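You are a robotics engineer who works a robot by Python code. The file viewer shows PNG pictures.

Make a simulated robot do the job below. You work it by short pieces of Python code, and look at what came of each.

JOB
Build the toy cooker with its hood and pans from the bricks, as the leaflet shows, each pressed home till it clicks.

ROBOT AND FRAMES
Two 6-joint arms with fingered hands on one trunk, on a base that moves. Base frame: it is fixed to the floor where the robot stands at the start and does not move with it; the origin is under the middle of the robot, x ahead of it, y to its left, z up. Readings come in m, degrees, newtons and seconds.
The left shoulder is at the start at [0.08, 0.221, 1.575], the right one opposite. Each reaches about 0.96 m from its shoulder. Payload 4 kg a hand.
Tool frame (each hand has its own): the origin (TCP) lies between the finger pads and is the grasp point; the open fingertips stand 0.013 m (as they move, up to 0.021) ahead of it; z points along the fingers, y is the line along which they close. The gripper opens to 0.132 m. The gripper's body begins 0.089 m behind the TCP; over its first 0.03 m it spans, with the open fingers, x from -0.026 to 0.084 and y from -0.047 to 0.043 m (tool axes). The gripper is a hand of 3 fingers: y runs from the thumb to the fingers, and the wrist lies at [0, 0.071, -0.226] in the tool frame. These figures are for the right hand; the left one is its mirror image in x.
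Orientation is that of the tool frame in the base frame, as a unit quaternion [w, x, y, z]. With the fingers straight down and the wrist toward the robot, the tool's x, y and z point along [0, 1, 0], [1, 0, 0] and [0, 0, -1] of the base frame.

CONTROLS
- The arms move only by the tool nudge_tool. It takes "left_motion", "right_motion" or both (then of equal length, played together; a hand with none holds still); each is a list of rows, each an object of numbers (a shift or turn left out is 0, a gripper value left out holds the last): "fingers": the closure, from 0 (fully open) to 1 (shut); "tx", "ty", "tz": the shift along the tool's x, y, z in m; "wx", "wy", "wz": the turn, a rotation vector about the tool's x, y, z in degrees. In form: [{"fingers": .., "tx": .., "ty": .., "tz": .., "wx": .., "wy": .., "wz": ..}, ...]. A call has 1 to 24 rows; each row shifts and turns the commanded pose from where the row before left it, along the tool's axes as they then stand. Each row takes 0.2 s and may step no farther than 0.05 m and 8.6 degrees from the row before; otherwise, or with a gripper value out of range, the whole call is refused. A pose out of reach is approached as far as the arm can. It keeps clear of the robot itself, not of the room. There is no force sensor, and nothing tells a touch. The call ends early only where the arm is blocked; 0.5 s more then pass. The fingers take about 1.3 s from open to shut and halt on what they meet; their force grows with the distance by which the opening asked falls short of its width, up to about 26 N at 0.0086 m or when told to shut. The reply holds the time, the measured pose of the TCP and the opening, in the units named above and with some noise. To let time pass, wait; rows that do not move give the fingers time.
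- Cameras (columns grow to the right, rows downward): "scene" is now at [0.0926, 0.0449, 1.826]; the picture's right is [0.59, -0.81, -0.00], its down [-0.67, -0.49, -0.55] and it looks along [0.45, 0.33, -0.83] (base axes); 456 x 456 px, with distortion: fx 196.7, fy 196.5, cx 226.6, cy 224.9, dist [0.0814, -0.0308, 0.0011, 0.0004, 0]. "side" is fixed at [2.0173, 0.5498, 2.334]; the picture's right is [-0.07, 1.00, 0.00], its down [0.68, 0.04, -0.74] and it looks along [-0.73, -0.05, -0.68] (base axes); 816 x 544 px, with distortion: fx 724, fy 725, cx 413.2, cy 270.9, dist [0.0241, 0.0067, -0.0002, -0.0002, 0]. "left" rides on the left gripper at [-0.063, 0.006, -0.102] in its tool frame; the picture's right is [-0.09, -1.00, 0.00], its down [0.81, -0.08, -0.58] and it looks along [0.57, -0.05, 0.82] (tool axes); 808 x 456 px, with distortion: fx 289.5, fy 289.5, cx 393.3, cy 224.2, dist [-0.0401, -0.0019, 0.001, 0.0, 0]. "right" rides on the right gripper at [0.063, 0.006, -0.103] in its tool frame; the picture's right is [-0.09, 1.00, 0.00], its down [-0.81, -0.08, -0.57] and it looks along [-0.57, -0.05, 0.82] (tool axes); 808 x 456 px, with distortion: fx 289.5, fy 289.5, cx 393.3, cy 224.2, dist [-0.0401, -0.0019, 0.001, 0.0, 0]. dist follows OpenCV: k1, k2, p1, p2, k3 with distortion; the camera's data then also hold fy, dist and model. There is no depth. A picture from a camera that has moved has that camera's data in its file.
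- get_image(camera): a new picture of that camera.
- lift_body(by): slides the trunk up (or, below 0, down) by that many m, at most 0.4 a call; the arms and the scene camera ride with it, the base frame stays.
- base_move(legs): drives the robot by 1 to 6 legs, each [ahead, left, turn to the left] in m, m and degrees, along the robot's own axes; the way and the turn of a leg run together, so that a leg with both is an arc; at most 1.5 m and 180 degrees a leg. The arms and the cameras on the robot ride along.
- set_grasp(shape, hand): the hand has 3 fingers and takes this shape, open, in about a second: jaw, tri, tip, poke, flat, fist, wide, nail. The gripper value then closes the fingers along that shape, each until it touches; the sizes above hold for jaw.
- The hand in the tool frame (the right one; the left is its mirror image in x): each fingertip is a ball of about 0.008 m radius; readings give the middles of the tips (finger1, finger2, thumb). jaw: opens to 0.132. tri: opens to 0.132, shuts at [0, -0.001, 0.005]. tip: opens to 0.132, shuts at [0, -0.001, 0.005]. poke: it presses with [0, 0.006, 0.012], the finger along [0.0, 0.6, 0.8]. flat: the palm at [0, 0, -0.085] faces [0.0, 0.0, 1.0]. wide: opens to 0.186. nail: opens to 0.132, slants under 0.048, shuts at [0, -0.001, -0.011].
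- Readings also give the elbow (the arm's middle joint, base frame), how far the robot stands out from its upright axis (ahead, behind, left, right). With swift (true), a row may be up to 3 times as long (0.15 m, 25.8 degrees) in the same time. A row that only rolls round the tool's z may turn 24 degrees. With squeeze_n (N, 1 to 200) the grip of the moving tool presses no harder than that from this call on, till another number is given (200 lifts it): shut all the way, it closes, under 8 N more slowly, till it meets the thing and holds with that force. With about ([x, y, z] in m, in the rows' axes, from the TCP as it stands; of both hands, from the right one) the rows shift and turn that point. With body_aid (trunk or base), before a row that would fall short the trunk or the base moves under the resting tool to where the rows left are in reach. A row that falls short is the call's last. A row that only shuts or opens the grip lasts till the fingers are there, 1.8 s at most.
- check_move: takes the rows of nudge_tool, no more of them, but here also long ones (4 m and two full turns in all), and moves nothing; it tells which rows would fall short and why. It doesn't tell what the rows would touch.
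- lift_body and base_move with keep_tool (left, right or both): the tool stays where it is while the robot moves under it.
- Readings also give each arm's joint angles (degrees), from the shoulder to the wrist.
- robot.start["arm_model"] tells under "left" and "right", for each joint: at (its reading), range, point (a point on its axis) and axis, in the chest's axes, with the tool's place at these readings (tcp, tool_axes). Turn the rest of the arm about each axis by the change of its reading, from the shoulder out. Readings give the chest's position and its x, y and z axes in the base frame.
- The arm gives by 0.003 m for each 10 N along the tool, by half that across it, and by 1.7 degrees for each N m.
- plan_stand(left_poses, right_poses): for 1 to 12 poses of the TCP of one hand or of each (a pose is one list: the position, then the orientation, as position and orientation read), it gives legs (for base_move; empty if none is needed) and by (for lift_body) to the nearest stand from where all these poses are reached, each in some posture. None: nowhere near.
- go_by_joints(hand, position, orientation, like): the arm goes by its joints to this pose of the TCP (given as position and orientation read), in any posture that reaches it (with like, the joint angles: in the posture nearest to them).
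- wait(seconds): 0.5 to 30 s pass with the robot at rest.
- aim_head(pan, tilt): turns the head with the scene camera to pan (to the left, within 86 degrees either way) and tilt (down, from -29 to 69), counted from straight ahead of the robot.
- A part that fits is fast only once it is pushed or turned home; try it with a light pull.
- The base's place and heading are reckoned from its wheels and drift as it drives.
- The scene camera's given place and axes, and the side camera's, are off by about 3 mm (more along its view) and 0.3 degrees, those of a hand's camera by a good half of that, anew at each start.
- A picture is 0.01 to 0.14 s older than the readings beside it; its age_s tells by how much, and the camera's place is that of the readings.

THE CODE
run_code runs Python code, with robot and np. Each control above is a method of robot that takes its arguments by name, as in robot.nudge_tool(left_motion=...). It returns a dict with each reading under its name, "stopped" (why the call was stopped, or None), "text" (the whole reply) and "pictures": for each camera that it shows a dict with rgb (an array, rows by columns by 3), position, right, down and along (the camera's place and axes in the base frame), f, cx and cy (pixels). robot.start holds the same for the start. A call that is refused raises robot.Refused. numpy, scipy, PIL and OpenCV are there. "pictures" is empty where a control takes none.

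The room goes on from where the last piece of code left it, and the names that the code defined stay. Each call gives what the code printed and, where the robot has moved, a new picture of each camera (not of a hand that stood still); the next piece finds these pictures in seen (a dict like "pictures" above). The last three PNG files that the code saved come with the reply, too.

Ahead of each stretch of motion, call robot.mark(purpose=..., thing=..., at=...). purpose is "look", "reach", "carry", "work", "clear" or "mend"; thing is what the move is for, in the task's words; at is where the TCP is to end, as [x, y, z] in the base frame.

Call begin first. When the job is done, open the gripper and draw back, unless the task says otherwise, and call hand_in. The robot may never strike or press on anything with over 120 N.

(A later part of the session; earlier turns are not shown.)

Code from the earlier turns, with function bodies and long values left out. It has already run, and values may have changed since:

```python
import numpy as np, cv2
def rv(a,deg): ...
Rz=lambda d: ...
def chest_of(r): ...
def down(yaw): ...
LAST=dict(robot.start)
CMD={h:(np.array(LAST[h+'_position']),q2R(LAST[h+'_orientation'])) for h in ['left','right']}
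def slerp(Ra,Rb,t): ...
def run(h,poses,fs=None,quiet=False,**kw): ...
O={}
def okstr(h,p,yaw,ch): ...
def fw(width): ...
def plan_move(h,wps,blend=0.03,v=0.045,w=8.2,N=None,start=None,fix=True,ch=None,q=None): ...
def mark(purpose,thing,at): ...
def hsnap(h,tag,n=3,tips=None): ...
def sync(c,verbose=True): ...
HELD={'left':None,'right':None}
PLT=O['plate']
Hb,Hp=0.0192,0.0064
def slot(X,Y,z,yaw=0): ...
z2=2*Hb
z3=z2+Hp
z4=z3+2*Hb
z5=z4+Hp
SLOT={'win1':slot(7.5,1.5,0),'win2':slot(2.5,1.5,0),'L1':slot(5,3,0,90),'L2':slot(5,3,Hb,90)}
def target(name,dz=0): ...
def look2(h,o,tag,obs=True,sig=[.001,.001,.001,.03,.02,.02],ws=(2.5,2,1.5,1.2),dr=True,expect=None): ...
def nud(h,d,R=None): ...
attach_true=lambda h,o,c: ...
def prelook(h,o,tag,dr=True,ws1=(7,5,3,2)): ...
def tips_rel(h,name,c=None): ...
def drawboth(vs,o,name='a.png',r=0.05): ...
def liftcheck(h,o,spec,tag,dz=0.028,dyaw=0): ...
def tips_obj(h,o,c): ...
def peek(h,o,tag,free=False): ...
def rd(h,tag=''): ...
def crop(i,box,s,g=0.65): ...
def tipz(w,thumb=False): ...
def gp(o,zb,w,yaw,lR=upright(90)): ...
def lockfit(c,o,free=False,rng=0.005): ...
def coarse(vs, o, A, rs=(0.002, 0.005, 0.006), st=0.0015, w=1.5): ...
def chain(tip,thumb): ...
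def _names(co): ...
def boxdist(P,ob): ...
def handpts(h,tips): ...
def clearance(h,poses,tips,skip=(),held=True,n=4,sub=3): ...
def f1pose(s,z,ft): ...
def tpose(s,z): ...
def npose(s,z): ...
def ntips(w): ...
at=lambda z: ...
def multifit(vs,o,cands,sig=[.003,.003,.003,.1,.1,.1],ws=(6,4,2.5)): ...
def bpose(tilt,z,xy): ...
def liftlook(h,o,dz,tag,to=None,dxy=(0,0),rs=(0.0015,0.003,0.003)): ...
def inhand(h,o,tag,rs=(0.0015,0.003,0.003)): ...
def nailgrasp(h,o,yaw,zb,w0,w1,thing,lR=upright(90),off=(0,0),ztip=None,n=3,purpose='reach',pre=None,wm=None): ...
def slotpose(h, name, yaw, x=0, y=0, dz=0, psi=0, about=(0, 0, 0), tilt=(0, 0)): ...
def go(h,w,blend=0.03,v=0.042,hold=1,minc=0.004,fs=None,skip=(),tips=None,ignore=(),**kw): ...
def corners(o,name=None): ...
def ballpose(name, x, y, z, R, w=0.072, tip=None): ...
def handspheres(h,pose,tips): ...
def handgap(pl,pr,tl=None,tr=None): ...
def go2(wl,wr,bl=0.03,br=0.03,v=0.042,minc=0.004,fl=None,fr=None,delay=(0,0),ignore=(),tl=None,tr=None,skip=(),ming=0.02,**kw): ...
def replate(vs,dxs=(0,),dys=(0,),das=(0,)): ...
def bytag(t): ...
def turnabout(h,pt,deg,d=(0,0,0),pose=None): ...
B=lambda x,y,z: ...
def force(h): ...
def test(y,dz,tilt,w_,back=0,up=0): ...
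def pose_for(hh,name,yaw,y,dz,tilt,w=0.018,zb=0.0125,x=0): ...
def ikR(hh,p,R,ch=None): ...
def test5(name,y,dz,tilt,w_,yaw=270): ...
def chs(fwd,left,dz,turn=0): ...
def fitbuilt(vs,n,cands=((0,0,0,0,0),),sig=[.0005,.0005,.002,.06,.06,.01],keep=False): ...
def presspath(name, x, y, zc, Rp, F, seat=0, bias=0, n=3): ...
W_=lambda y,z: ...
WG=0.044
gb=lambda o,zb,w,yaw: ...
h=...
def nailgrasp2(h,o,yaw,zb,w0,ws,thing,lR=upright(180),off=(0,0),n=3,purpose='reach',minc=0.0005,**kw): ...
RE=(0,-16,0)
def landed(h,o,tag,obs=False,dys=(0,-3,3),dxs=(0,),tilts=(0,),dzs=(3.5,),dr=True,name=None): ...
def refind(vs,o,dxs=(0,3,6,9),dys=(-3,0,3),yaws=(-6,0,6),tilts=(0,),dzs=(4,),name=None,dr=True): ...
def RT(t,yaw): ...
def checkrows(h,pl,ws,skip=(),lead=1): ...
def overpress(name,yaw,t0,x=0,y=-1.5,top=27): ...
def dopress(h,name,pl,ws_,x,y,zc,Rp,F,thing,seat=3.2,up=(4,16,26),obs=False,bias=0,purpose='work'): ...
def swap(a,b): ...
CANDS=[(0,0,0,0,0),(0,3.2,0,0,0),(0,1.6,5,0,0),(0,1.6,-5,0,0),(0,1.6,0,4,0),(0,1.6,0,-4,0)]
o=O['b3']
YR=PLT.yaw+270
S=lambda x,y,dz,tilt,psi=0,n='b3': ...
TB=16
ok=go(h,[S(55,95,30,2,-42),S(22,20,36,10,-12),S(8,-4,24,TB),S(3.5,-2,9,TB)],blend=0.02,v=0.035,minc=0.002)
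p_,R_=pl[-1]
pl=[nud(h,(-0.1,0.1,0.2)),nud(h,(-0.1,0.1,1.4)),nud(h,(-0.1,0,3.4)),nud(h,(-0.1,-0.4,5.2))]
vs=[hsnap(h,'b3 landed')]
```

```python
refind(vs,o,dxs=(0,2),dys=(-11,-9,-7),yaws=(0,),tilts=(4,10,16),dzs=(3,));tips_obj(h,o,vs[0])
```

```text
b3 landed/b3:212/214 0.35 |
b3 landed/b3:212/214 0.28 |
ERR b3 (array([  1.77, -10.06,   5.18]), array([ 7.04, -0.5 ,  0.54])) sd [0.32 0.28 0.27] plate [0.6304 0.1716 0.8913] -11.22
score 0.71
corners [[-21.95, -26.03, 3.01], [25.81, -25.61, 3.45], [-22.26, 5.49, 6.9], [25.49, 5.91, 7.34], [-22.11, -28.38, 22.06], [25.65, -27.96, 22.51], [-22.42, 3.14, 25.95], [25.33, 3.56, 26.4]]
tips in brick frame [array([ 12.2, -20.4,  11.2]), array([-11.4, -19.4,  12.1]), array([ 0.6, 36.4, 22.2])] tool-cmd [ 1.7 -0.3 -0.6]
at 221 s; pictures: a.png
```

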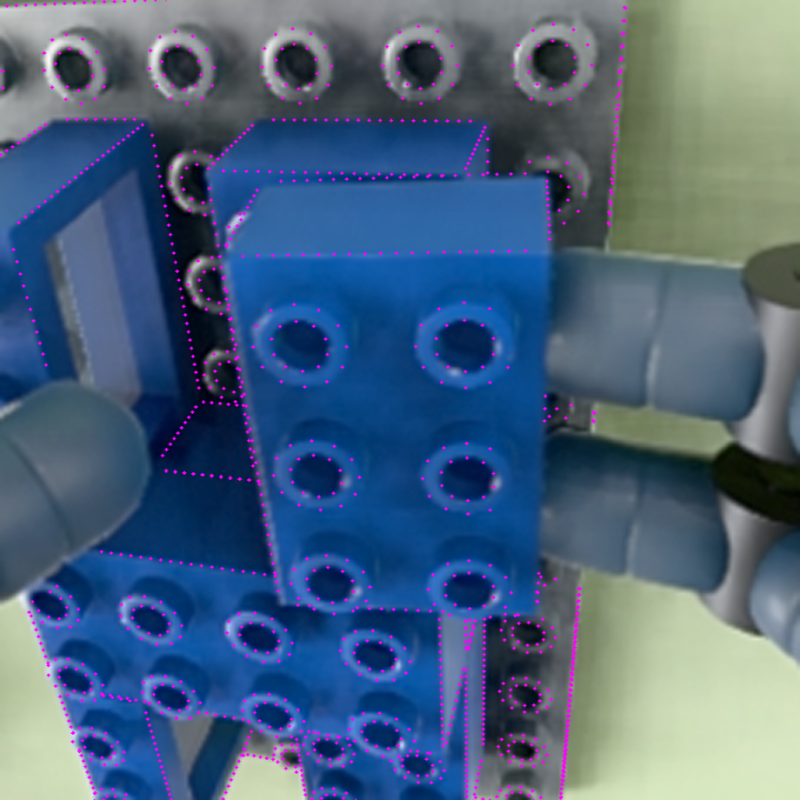

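```python
sync(vs[0]);yw=PLT.yaw+270
p_,R_=CMD[h];tp=np.array(LAST[h+'_fingertips']);mid=PLT.R.T@(p_+R_@tp[:2].mean(0)-target('b3')[0])*1000;print(mid,tp[:2].mean(0)*1000,ntips(0.040)[0])
Rq=lambda t:PLT.R@rv([1,0,0],t+1e-9)@PLT.R.T@Rz(-0.5)@R_
rows=[(1.5,-28.5,15,2,0.036),(0.8,-24.5,15,4,0.031),(0.4,-22,14.6,4,0.031),(0.4,-21.3,14,4,0.031)]
pl=[ballpose('b3',x,y,z,Rq(t),w_) for x,y,z,t,w_ in rows];ws_=[r[4] for r in rows]
o.state='loose';m=checkrows(h,pl,ws_,skip=(o,),lead=0)
mark('mend','blue 2x3 brick',pl[-1][0]);run(h,pl,[fw(0.036),fw(0.031),None,None]);rd(h)
o.p,o.R=target('b3',0.004);vs=[hsnap(h,'b3 fwd')];replate(vs);refind(vs,o,dxs=(0,),dys=(-3,-1,1),yaws=(0,),tilts=(0,7,14),dzs=(2.5,));tips_rel(h,'b3',vs[0]);tips_obj(h,o,vs[0])
```

```text
true-cmd mm [ 1.65 -0.32 -0.58] deg [ 0.01 -0.11 -0.02] | true-meas [-0.54  0.81 -1.55]
[  2.2309 -31.1954  14.3265] [  0.1   29.7  -11.05] [-0.012, 0.028, -0.01149047619047619]
rows clear: win2 1.9 T0.0.00@3 w31 | b1 2.9 f0.0.00@3 w31 | L2 5.3 f0.0.00@3 w31 | L1 8.5 f0.0.00@3 w31 ik 0.0
right t=221.8 pos [0.667  0.153  0.9295] err mm [-0.8  0.4  1.2] rot err [-0.11  0.15 -0.03] grip 0.0296 q [16.2, 0.9, 0.0, 88.2, 60.2, -83.6, 93.0] chest z 1.5343 stopped None
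 t 221.80 w 29.6 err(tool) [-0.9 -0.6 -1. ] z above mat 38.2 [[12.4, 24.0, -11.1], [-11.8, 22.7, -11.4], [0.1, -22.1, -13.7]]
search plate 0.78 [0.63   0.1718 0.8913] -11.4
plate [0.6301 0.1719 0.8913] -11.36 score 0.78
b3 fwd/b3:220/222 0.28 |
b3 fwd/b3:221/223 0.27 |
ERR b3 (array([-0.4 , -0.15,  5.4 ]), array([ 6.66,  0.63, -0.21])) sd [0.28 0.33 0.24] plate [0.6301 0.1719 0.8913] -11.36
score 0.72
corners [[-24.35, -15.86, 3.82], [23.41, -16.0, 3.29], [-24.21, 15.69, 7.5], [23.54, 15.55, 6.97], [-24.14, -18.08, 22.89], [23.62, -18.22, 22.36], [-24.01, 13.46, 26.57], [23.75, 13.32, 26.04]]
tips rel slot [array([ 13. , -21.6,  13.3]), array([-11.2, -20.5,  14.3]), array([ 0.9, 20.7, 31.9])]
tips in brick frame [array([ 13.4, -20.3,  10.5]), array([-10.8, -19.2,  11. ]), array([ 0.9, 23.8, 23.9])] tool-cmd [-0.2  0.2 -0.1]
at 222 s; pictures: scene, right, side, a.png
```

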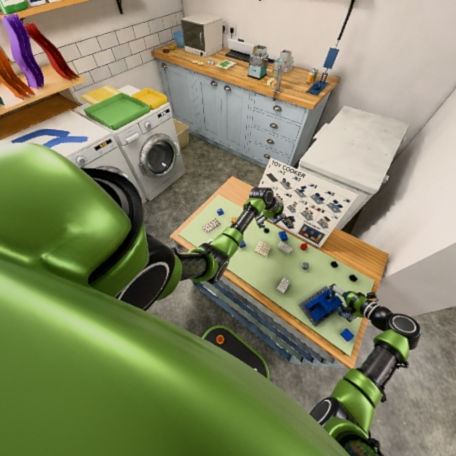

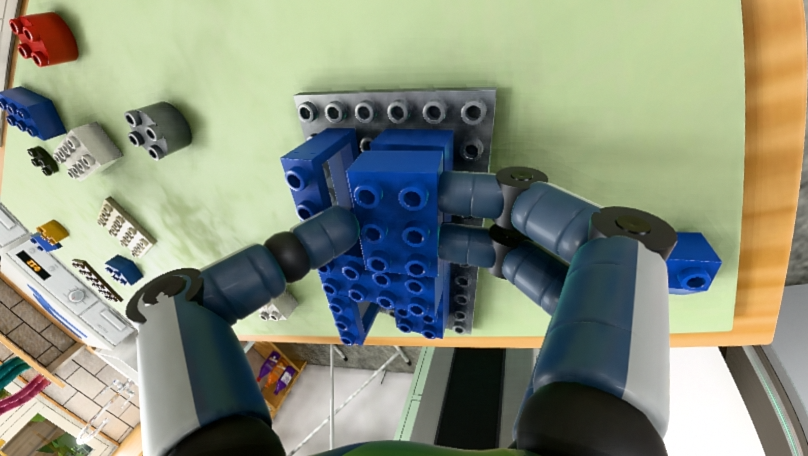

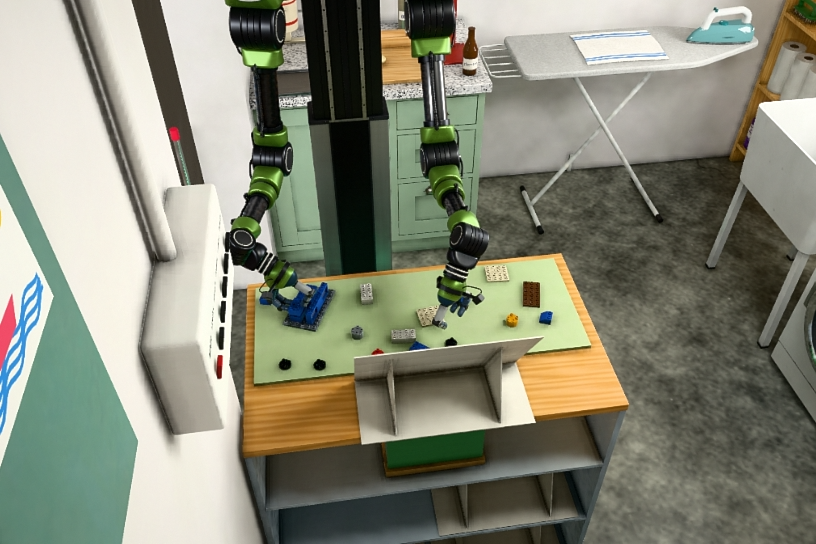

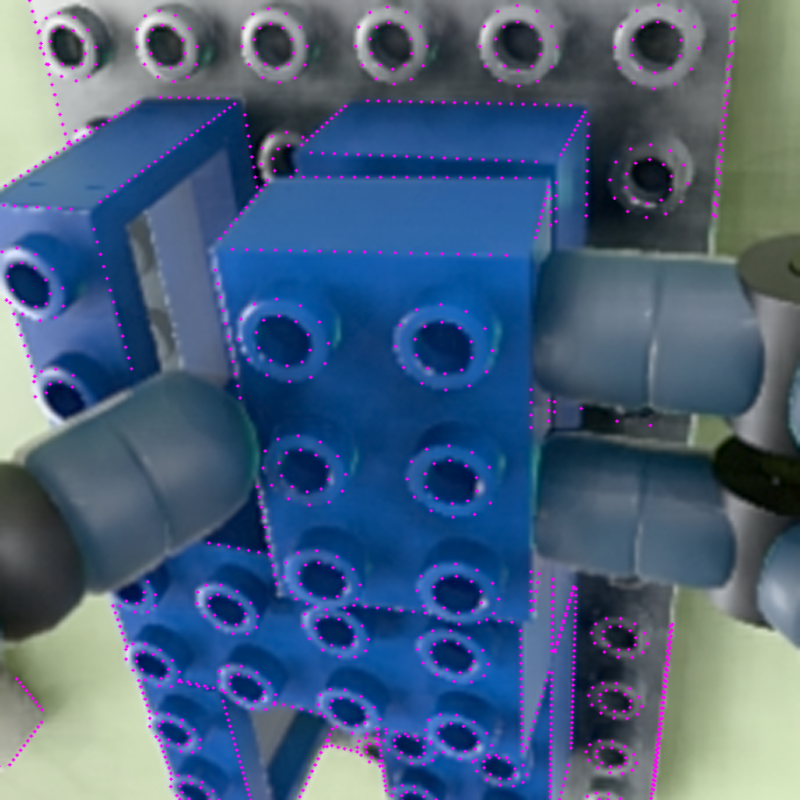

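```python
sync(vs[0])
pl=[nud(h,(0.2,0.1,-1.8)),nud(h,(0.2,0.1,-3.4)),nud(h,(0.2,0.1,-3.4)),nud(h,(0.2,-1.5,-2.6)),nud(h,(0.2,-3.5,-2.0))];ws_=[.031,.031,.031,.035,.039]
m=checkrows(h,pl,ws_,skip=(o,),lead=0)
run(h,pl,[None,None,None,fw(0.035),fw(0.039)]);rd(h)
o.p,o.R=target('b3',0.004);vs=[hsnap(h,'b3 rel2')];replate(vs,dys=(0,-3,-6));refind(vs,o,dxs=(0,),dys=(-8,-5,-2,0),yaws=(0,),tilts=(0,7,14),dzs=(1.5,));tips_rel(h,'b3',vs[0]);tips_obj(h,o,vs[0])
```

```text
true-cmd mm [-0.2   0.25 -0.1 ] deg [-0.    0.28  0.01] | true-meas [ 0.65 -0.14 -1.29]
rows clear: win2 -0.2 T0.0.00@1 w31 | b1 -0.1 f0.0.00@1 w31 | L2 5.7 f0.0.00@0 w31 | L1 7.1 f0.0.00@1 w31 ik 1e-05
right t=223.1 pos [0.6673 0.1482 0.9263] err mm [ 0.1 -1.2  0.1] rot err [-0.1  -0.13 -0.04] grip 0.0388 q [16.8, 0.9, 0.0, 87.9, 60.3, -83.9, 92.4] chest z 1.5343 stopped None
 t 223.10 w 38.8 err(tool) [ 0.4  1.  -0.5] z above mat 35.0 [[12.3, 27.9, -9.7], [-12.0, 27.7, -11.4], [-0.5, -28.4, -11.6]]
search plate 0.77 [0.6298 0.1726 0.8913] -11.3
plate [0.6298 0.1727 0.8913] -11.26 score 0.77
b3 rel2/b3:266/268 0.30 |
b3 rel2/b3:266/269 0.28 |
ERR b3 (array([-0.02, -0.08,  4.79]), array([14.74,  0.33, -0.19])) sd [0.27 0.26 0.22] plate [0.6298 0.1727 0.8913] -11.26
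score 0.69
corners [[-23.96, -15.37, 0.89], [23.8, -15.5, 0.61], [-23.83, 15.34, 8.98], [23.93, 15.22, 8.69], [-23.86, -20.26, 19.46], [23.9, -20.39, 19.17], [-23.73, 10.45, 27.54], [24.02, 10.33, 27.26]]
tips rel slot [array([ 13.6, -29.5,   8.6]), array([-10.7, -29.9,  10.4]), array([ 1. , 22.7, 30. ])]
tips in brick frame [array([ 13.7, -27.4,  11.2]), array([-10.6, -27.4,  13. ]), array([ 0.8, 28.4, 18.6])] tool-cmd [ 0.1 -0.5 -0.1]
at 223 s; pictures: scene, right, side, a.png
```

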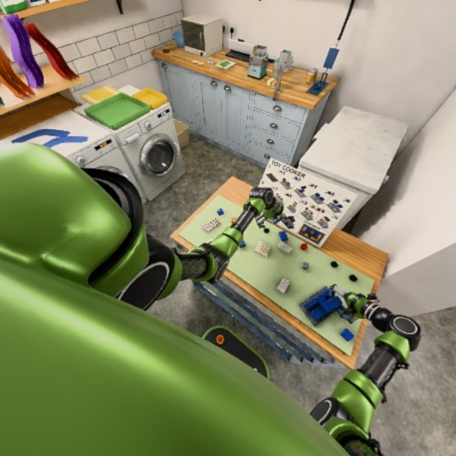

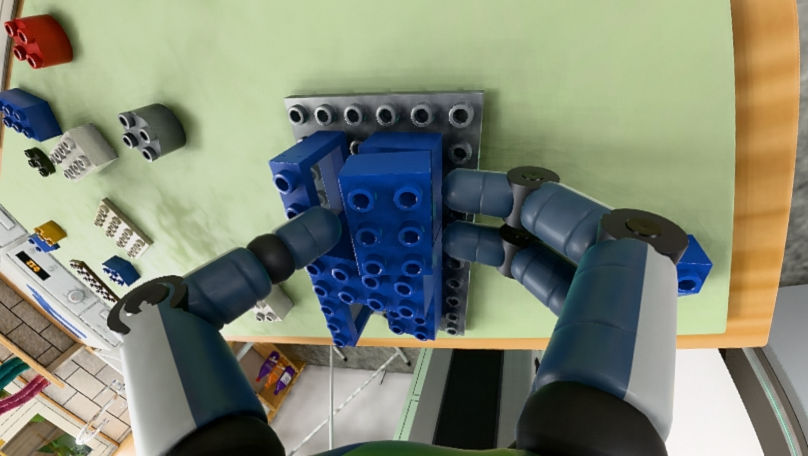

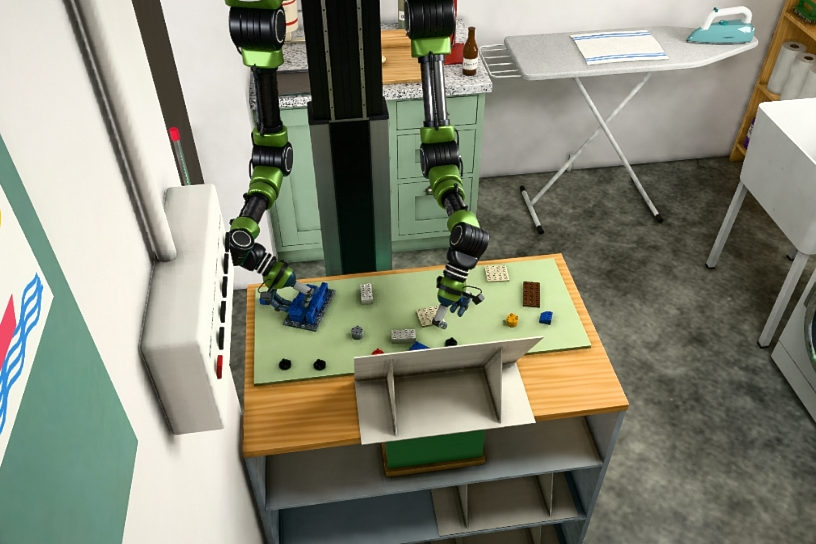

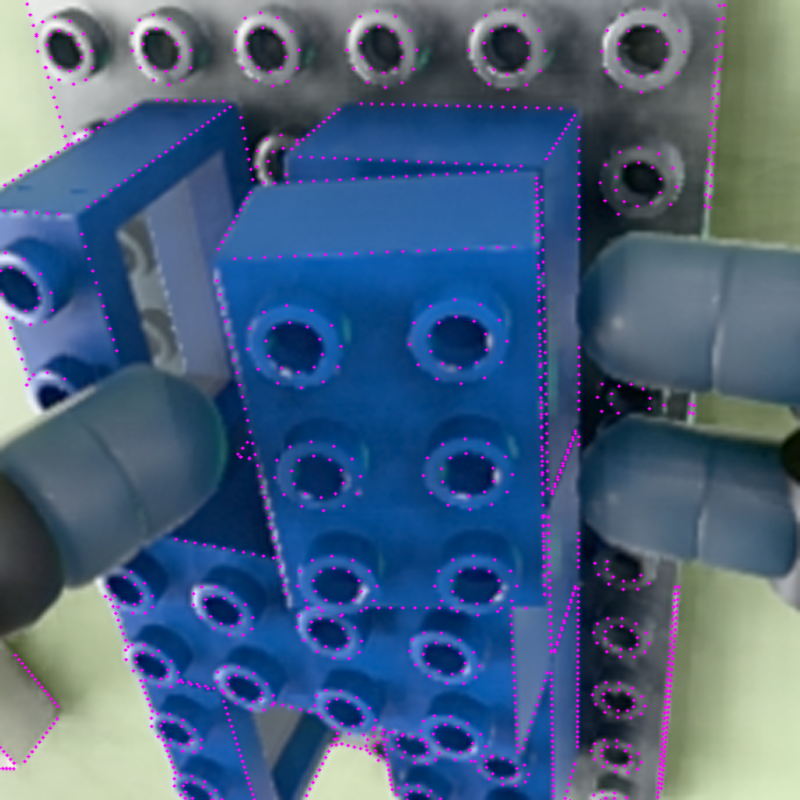

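```python
sync(vs[0]);o.state='built';o.parent=PLT;o.lp=PLT.R.T@(o.p-PLT.p);o.lR=PLT.R.T@o.R
yw=PLT.yaw+270;Rp=down(yw)
rows=[(-32,19,21,0.039),(-33,36,21,0.039),(-31,47,19,0.055),(-22,48,13,0.072),(-13,46,6,0.072),(-7,43,0,0.072),(-5.5,39,0,0.072)]
pl=[ballpose('b3',0 if i else 1,a,z,RT(t,yw),w_) for i,(a,z,t,w_) in enumerate(rows)];ws_=[r[3] for r in rows]
print([round(np.linalg.norm(a[0]-b[0])*1000) for a,b in zip([CMD[h]]+pl,pl)]);m=checkrows(h,pl,ws_)
pl+=[ballpose('b3',-0.5,a,z,Rp) for a,z in((-4.5,35.5),(-1.5,33))];ws_+=[0.072]*2
if m>0.0005: vs=dopress(h,'b3',pl,ws_,-1.5,0.5,30.5,Rp,35,'blue 2x3 brick',seat=1.5,up=(5,17,27))
```

```text
true-cmd mm [ 0.07 -0.45 -0.11] deg [ 0.01 -0.02  0.  ] | true-meas [-0.07  0.74 -0.2 ]
[9, 17, 19, 18, 13, 10, 4]
rows clear: b3 2.8 f0.0.00@6 w72 | win2 10.5 T0.0.00@0 w39 | L2 11.5 f0.0.00@6 w72 | b1 13.6 f0.0.00@0 w39 ik 0.0
pressed t 226.40 w 71.7 err(tool) [ 1.2 -0.1 -9.6] z above mat 57.1 [[11.2, 46.0, 5.2], [-12.4, 46.1, 4.1], [0.6, -44.4, 3.7]]
F 32
balls [[10.7, 1.9, 27.4], [-12.9, 1.9, 28.3]]
search plate 0.46 [0.63   0.1731 0.8913] -11.5
plate [0.6304 0.1757 0.8913] -10.85 score 0.85
  cand (0, 0, 0, 0, 0) (array([ 0.01, -0.04,  0.05]), array([-0.36, -0.21, -0.01])) score 0.82
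  cand (0, 3.2, 0, 0, 0) (array([-0.05, -0.03,  0.54]), array([-0.38,  0.23,  0.01])) score 0.59
  cand (0, 1.6, 5, 0, 0) (array([-0.02,  0.01,  1.17]), array([ 2.34,  0.16, -0.05])) score 0.37
  cand (0, 1.6, -5, 0, 0) (array([0.01, 0.02, 1.72]), array([-5.66,  0.39,  0.03])) score 0.49
  cand (0, 1.6, 0, 4, 0) (array([-0.01, -0.04,  0.41]), array([-0.56,  0.14, -0.03])) score 0.72
  cand (0, 1.6, 0, -4, 0) (array([ 0.02, -0.03,  1.35]), array([ 0.63, -2.34, -0.01])) score 0.41
best b3 (array([ 0.01, -0.04,  0.05]), array([-0.36, -0.21, -0.01]))
at 228 s; pictures: scene, right, side, a.png
```

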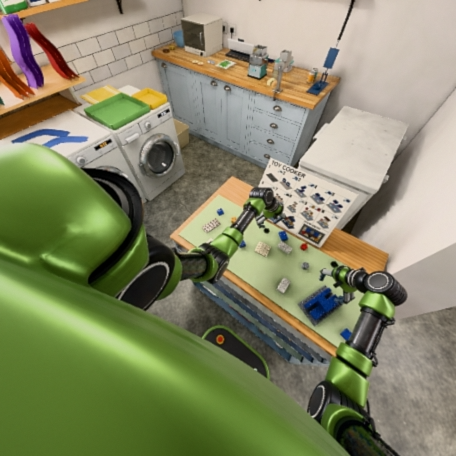

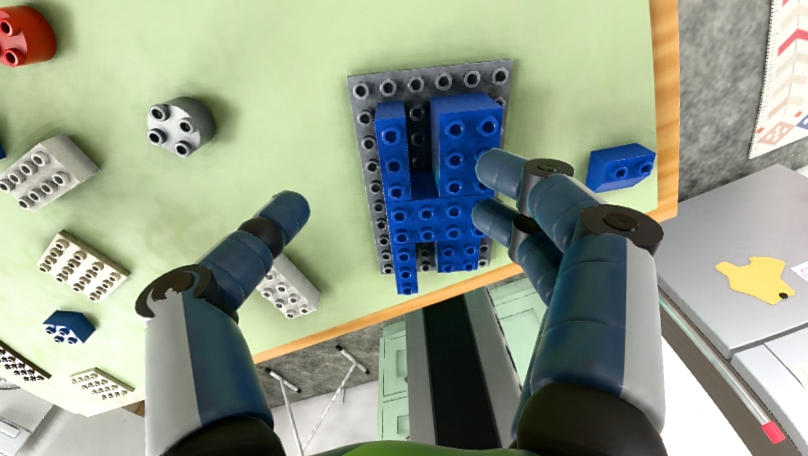

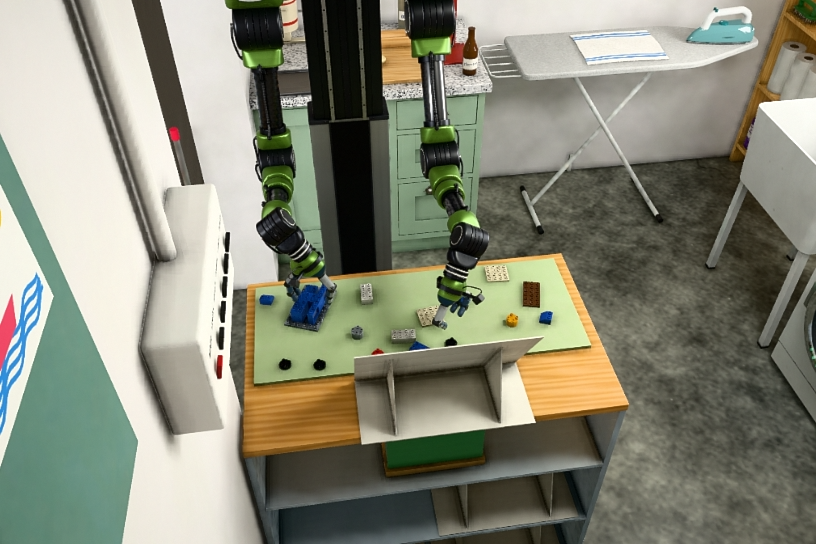

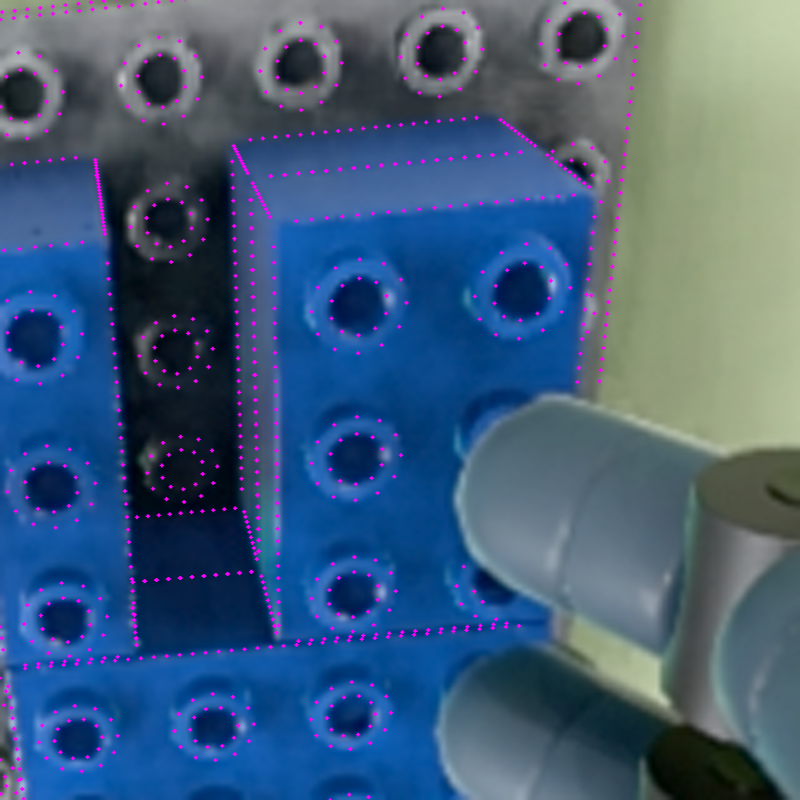

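```python
for n,(X,Y,z) in dict(cream1=(3,3,z2),cream2=(7,3,z2),pan1=(2,2,z3),pan2=(5,2,z3),pan3=(8,2,z3),wh1=(5,4,z3),wh2=(5,4,z3+Hb),red=(2,2,z3+Hp),yel=(8,2,z3+Hp),brown=(5,3.5,z4),b22=(5,4,z5),grey=(5,4,z5+Hb)).items(): SLOT[n]=slot(X,Y,z,0)
SLOT['slopeR']=slot(3,4,z5,0);SLOT['slopeL']=slot(7,4,z5,180)
print([(n,O[n].nx,O[n].ny,O[n].kind,round(O[n].h()*1000,1),round(O[n].yaw,1)) for n in O if O[n].state=='mat'])
Ls=[pose_for('left','b4',PLT.yaw+90,0,3,19),(target('cream1')[0]+[0,0,0.005],down(PLT.yaw+90)),ballpose('cream1',0,0,20,down(PLT.yaw+90))]
for P_,y in(((0.81,0.10,0.955),248),((0.80,0.08,0.955),240),((0.79,0.06,0.955),232),((0.76,0.04,0.955),228)):
    ob=(np.array(P_),down(y));print(P_,y,[round(handgap([l],[ob],ntips(0.06),ntips(0.072))[0],3) for l in Ls],okstr('right',ob[0],y,chest_of(LAST)))
o=O['b4'];print([okstr('left',o.p+[0,0,z],149,chest_of(LAST)) for z in(0.001,0.03)]);clearance('left',[gb(o,0.0125,WG,149)],ntips(WG))
```

```text
[('plate', 10, 6, 'box', np.float64(6.4), -10.8), ('slopeR', 2, 2, 'slope', np.float64(19.2), 175.6), ('pan1', 2, 2, 'round', np.float64(6.4), 74.1), ('pan2', 2, 2, 'round', np.float64(6.4), 67.0), ('pan3', 2, 2, 'round', np.float64(6.4), 36.7), ('grey', 2, 2, 'round', np.float64(19.2), 43.7), ('red', 2, 2, 'round', np.float64(19.2), 52.8), ('wh1', 4, 2, 'box', np.float64(19.2), 9.6), ('wh2', 4, 2, 'box', np.float64(19.2), 96.4), ('b4', 3, 2, 'box', np.float64(19.2), 59.4), ('cream1', 4, 4, 'box', np.float64(6.4), 19.4), ('cream2', 4, 4, 'box', np.float64(6.4), 7.4), ('b22', 2, 2, 'box', np.float64(19.2), -21.3), ('yel', 2, 2, 'round', np.float64(19.2), 52.8), ('brown', 6, 3, 'box', np.float64(6.4), -3.6), ('slopeL', 2, 2, 'slope', np.float64(19.2), -101.6)]
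(0.81, 0.1, 0.955) 248 [np.float64(0.097), np.float64(0.033), np.float64(0.02)]  248[ 67, -77, 107] 
(0.8, 0.08, 0.955) 240 [np.float64(0.092), np.float64(0.039), np.float64(0.017)]  240[ 72, -75, 114] 
(0.79, 0.06, 0.955) 232 [np.float64(0.09), np.float64(0.049), np.float64(0.019)]  232[ 77, -72, 120] 
(0.76, 0.04, 0.955) 228 [np.float64(0.074), np.float64(0.055), np.float64(0.016)]  228[ 84, -73, 122] 
[' 149[ 42, -46, 126] ', ' 149[ 51, -51, 131] ']
clear mm: mat 3.8 T0.0.00@0.0 | b4 5.8 f0.0.00@0.0 | wh2 11.0 f0.0.00@0.0 | pan3 14.5 f0.1.00@0.0
at 228 s; pictures: none, as the robot has not moved
```

```python
h='left';o=O['b4'];hv=gb(o,0.042,WG,149);ob=(np.array([0.815,0.095,0.96]),down(246))
mark('reach','blue 2x3 brick',hv[0])
ok=go2([(hv[0]+[-0.008,0.012,0.03],hv[1]),hv],[(CMD['right'][0]+[0.04,-0.025,0.008],slerp(CMD['right'][1],ob[1],0.3)),ob],bl=0.02,br=0.03,v=0.035)
if ok: c=prelook(h,o,'b4 pre');rd(h)
vr=[hsnap('right','obs0')];replate(vr);sync(vr[0]);fitbuilt(vr,'b3',CANDS[:2],sig=[.0002,.0002,.003,.06,.06,.004]);drawboth(vr,O['b3'],'b.png',r=0.08)
```

```text
left 7 rows; max err 0.0000 q4 min 52 q6 min -64.9 q7 [132. 132.] bad rows [] z min 0.922
clear mm: b4 14.1 f0.0.00@3.0 | wh2 18.8 f0.0.00@3.0 | leaf 31.4 body@3.0 | mat 32.9 f0.0.00@3.0
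right 7 rows; max err 0.0000 q4 min 68 q6 min -85.6 q7 [116. 110.] bad rows [] z min 0.960
clear mm: b3 28.4 f0.0.00@0.0 | win2 38.1 T0.0.00@0.3 | L2 38.2 f0.0.00@0.0 | pan1 45.2 T0.0.00@5.0
hand gap 0.235 at row 2
left t=230.3 pos [0.7759 0.4887 0.9219] err mm [ 0.4  1.  -0.5] rot err [-0.14 -0.21 -0.08] grip 0.0431 q [-6.4, 29.2, 0.0, 54.3, 28.7, -52.5, 132.4] chest z 1.5347 stopped None
right t=230.3 pos [0.8171 0.0942 0.9595] err mm [ 2.1 -0.8 -0.5] rot err [0.38 0.15 0.23] grip 0.0719 q [12.9, 23.9, 0.0, 68.9, 37.6, -77.8, 109.5] chest z 1.5347 stopped None
b4 pre/b4:233/242 0.20 |
b4 [0.7756 0.4877 0.8913] yaw 59.31 moved mm [0.1 0.  0. ] deg -0.1 dl [-0.2 -1.3 -0.6  0.3 -0.9  0. ]
true-cmd mm [ 1.3   0.88 -0.53] deg [-0.1  -0.21 -0.04] | true-meas [ 0.93 -0.16 -0.06]
 t 230.30 w 43.1 err(tool) [ 0.3  0.9 -0.1] z above mat 30.6 [[-11.7, 29.5, -10.0], [11.6, 29.9, -10.9], [0.2, -31.7, -11.5]]
search plate 0.73 [0.6309 0.1763 0.8913] -10.9
plate [0.6306 0.1763 0.8913] -10.82 score 0.73
true-cmd mm [ 0.93  1.36 -1.46] deg [0.2  0.09 0.28] | true-meas [-1.17  2.16 -0.96]
  cand (0, 0, 0, 0, 0) (array([-0.  , -0.01,  0.04]), array([ 0.14,  0.17, -0.02])) score 0.86
  cand (0, 3.2, 0, 0, 0) (array([-0.02, -0.01,  1.6 ]), array([ 1.39, -1.57,  0.02])) score 0.61
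best b3 (array([-0.  , -0.01,  0.04]), array([ 0.14,  0.17, -0.02]))
at 230 s; pictures: scene, right, left, side, a.png, b.png
```

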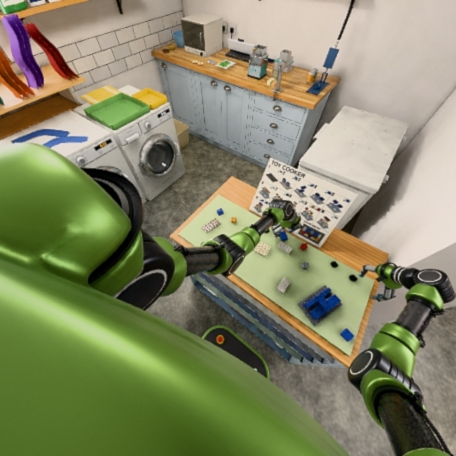

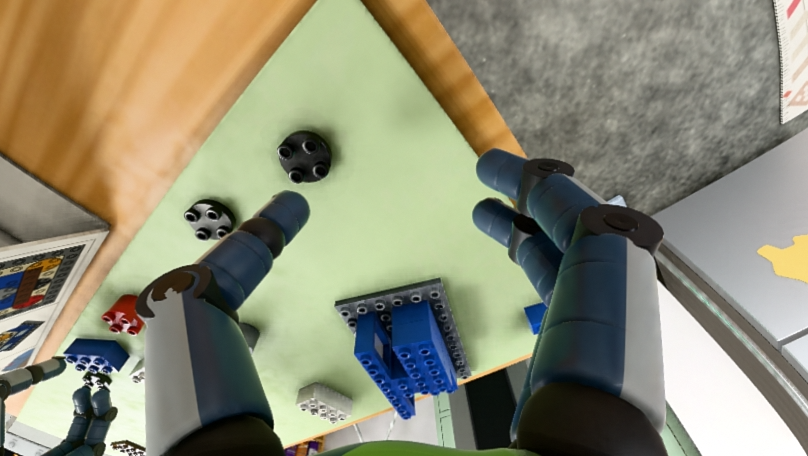

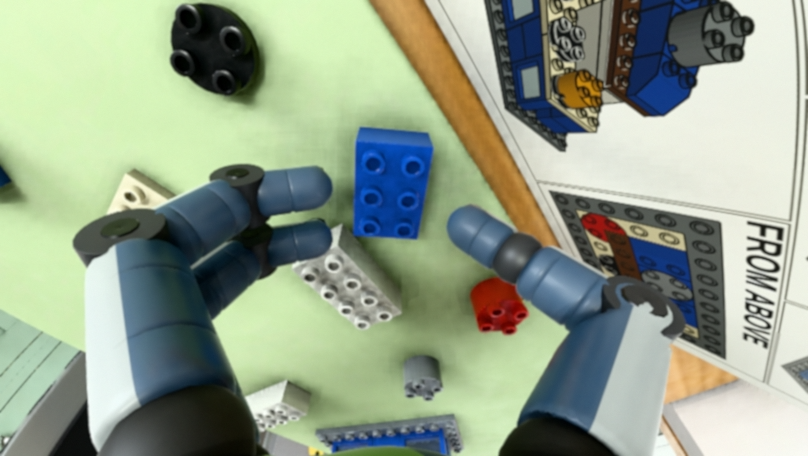

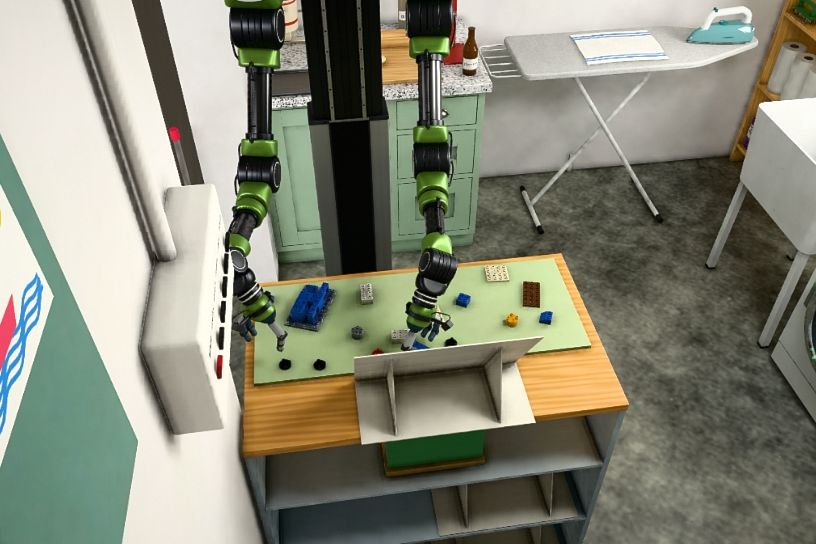

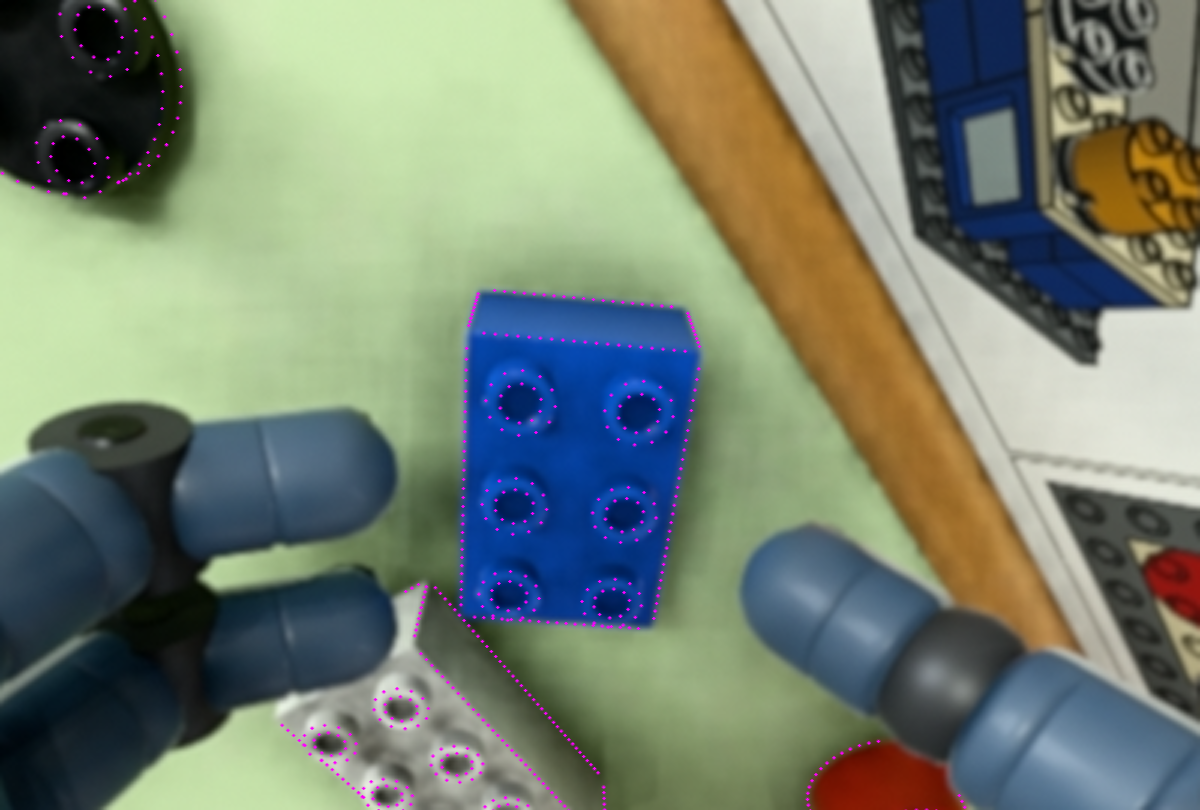

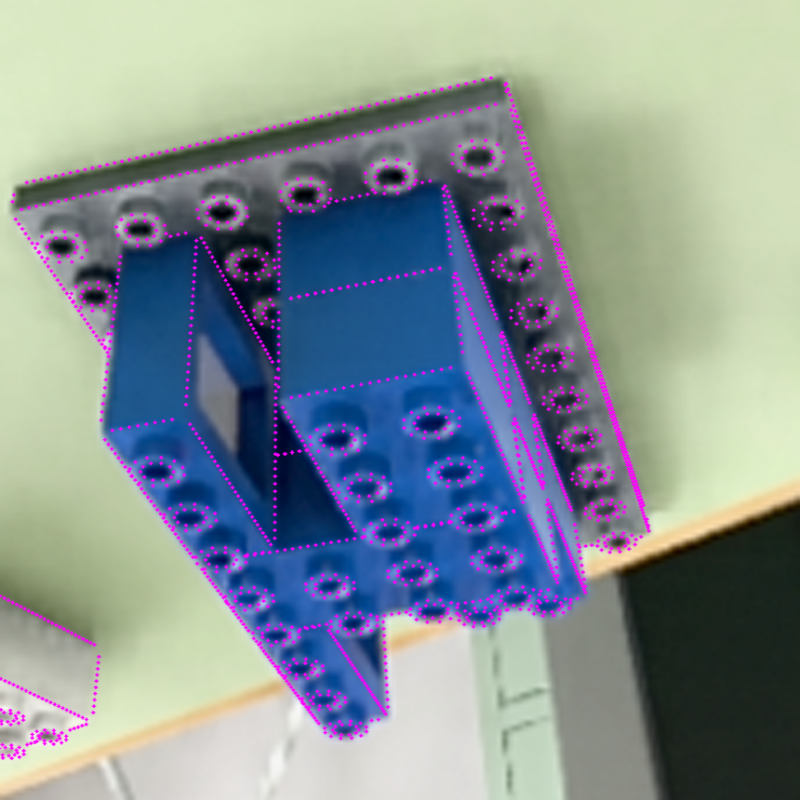

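```python
nailgrasp2(h,o,149,0.0125,WG,[0.034,0.0245],'blue 2x3 brick')
c=liftlook(h,o,0.032,'b4 lift',('blue 2x3 brick',target('b4')[0]+[0,0,0.005]),rs=(0.0015,0.003,0.0045))
```

```text
clear mm: mat 3.4 T0.0.00@2.0 | wh2 11.1 f0.0.00@2.0 | pan3 14.3 f0.1.00@2.0
closed t 232.90 w 24.6 err(tool) [-0.7 -1.1 -0.1] z above mat 1.3 [[-11.2, 21.2, -11.1], [11.4, 22.1, -11.3], [0.2, -20.8, -12.2]]
lifted t 234.10 w 25.0 err(tool) [ 0.   2.2 -0.6] z above mat 33.8 [[-11.2, 21.2, -11.1], [12.1, 22.3, -10.8], [0.3, -21.5, -12.2]]
b4 lift/b4:201/202 0.18 |
b4 in tool mm [ 0.78 -0.11  1.23] z-axis tilt [-0.55 -0.19] yaw -179.51
score 0.85 above mat 31.7
tips in brick frame [array([11.7, 21.5, 12.4]), array([-11.6,  22.4,  11.8]), array([  0.5, -21.3,  13.5])] tool-cmd [0. 0. 0.]
at 234 s; pictures: scene, left, side, a.png
```

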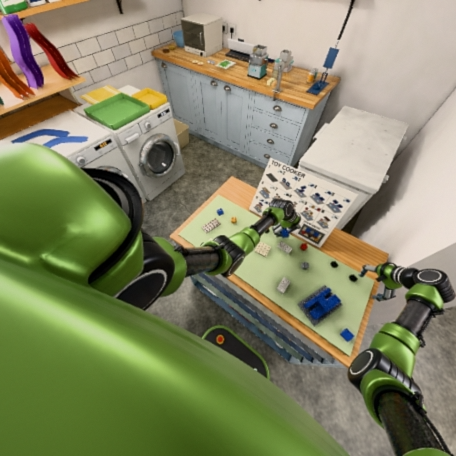

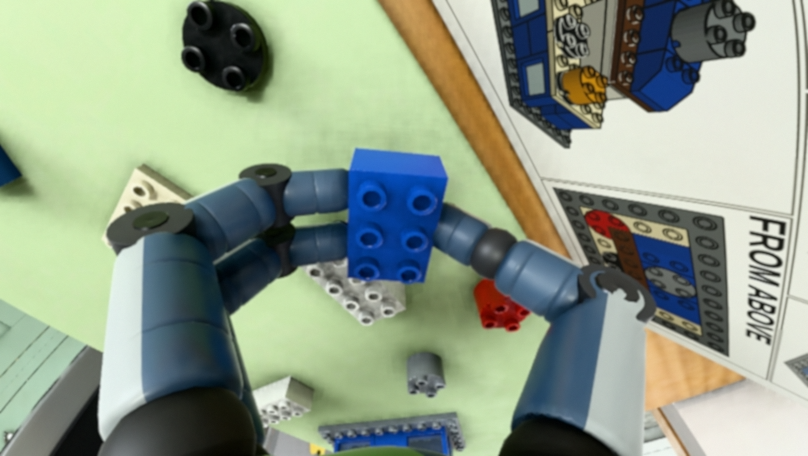

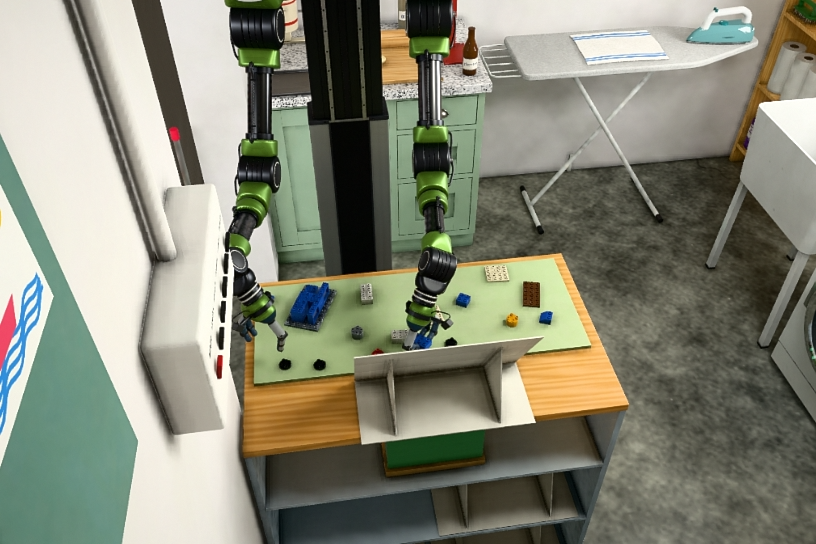

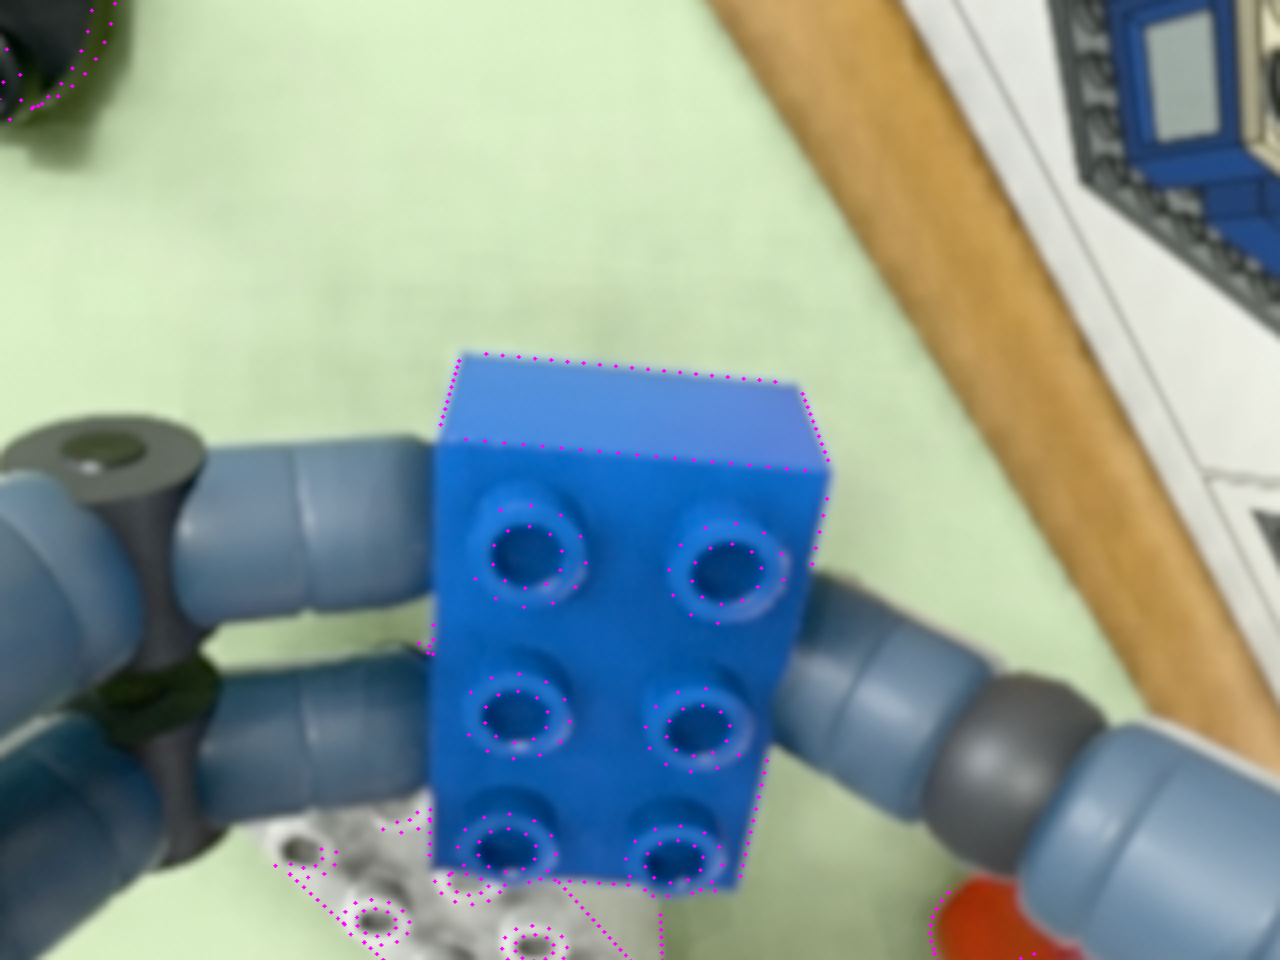

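```python
YL=PLT.yaw+90
S=lambda x,y,dz,tilt,psi=0,n='b4':slotpose(h,n,YL,x,y,dz,psi,RE,(tilt,0))
for TB in(16,18,20,22):
    print(TB,end=' ');clearance(h,[S(0,0,1,TB)],LAST[h+'_fingertips']);print('   ',end='');clearance(h,[S(0,0,1,TB)],ntips(0.036),held=False)
TB=20
w=[S(110,290,32,0,60),S(15,60,42,10,14),S(-6,-4,30,TB),S(-3.5,-2,9,TB)]
pl=plan_move(h,w,blend=0.03,v=0.042);print(handgap(pl,[CMD['right']]))
ok=go(h,w,blend=0.03,v=0.042,minc=0.002)
if ok: vs=look2(h,o,'b4 hover',obs=False);corners(o);tips_rel(h,'b4',vs[0]);rd(h)
```

```text
16 clear mm: b2 -1.0 held@0.0 | L2 0.1 held@0.0 | L1 0.1 held@0.0 | win1 1.4 f0.0.75@0.0
   clear mm: win1 0.3 f0.0.25@0.0 | L2 3.5 f0.0.00@0.0 | b2 6.1 T0.0.00@0.0 | L1 15.5 f0.0.00@0.0
18 clear mm: b2 -0.7 held@0.0 | L2 0.1 held@0.0 | L1 0.1 held@0.0 | win1 3.2 f0.0.75@0.0
   clear mm: win1 2.0 f0.0.25@0.0 | L2 3.7 f0.0.00@0.0 | b2 6.2 T0.0.00@0.0 | plate 15.7 T0.0.00@0.0
20 clear mm: b2 -0.4 held@0.0 | L2 0.1 held@0.0 | L1 0.1 held@0.0 | win1 5.0 f0.0.75@0.0
   clear mm: win1 3.7 f0.0.25@0.0 | L2 4.0 f0.0.00@0.0 | b2 6.3 T0.0.00@0.0 | plate 15.2 T0.0.00@0.0
22 clear mm: b2 -0.2 held@0.0 | L2 0.1 held@0.0 | L1 0.1 held@0.0 | win1 6.9 f0.0.75@0.0
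   clear mm: L2 4.5 f0.0.00@0.0 | win1 5.4 f0.0.25@0.0 | b2 6.4 T0.0.00@0.0 | plate 14.7 T0.0.00@0.0
(np.float64(0.10044053475121555), 8)
left 12 rows; max err 0.0000 q4 min 60 q6 min -83.6 q7 [133. 115.] bad rows [] z min 0.933
clear mm: L2 3.5 held@9.3 | b2 5.2 held@10.0 | L1 6.3 held@10.0 | win1 11.8 f0.0.25@10.0
left t=236.9 pos [0.5857 0.1634 0.9325] err mm [ 0.6 -2.  -0. ] rot err [-0.09 -0.11 -0.2 ] grip 0.0255 q [-49.2, 22.4, 0.0, 68.6, 17.9, -81.2, 115.1] chest z 1.5341 stopped None
b4 hover/b4:189/197 0.21 | b4 hover/plate:177/188 0.47 |
ERR (array([-2.58, -4.7 , 15.18]), array([19.51, -0.61, -0.34])) sd [0.22 0.2  0.25] | plate [0.6305 0.1758 0.8913] -10.83 | tool-cmd (plate axes) [ 0.27 -1.92  0.43] in tool [ 0.21 -0.31  0.87]
corners [[-26.52, -19.48, 9.65], [21.23, -19.84, 10.1], [-26.4, 10.45, 20.26], [21.36, 10.09, 20.71], [-26.74, -25.9, 27.75], [21.01, -26.26, 28.2], [-26.62, 4.04, 38.35], [21.14, 3.68, 38.81]]
tips rel slot [array([ 8.6, 11.5, 33.8]), array([-14.6,  11.9,  33.3]), array([ -2.7, -29.1,  20.3])]
 t 236.90 w 25.5 err(tool) [-1.  -1.8 -0.6] z above mat 41.2 [[-11.2, 21.2, -11.1], [12.0, 21.5, -10.7], [0.3, -21.5, -12.2]]
at 237 s; pictures: scene, left, side, a.png
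```

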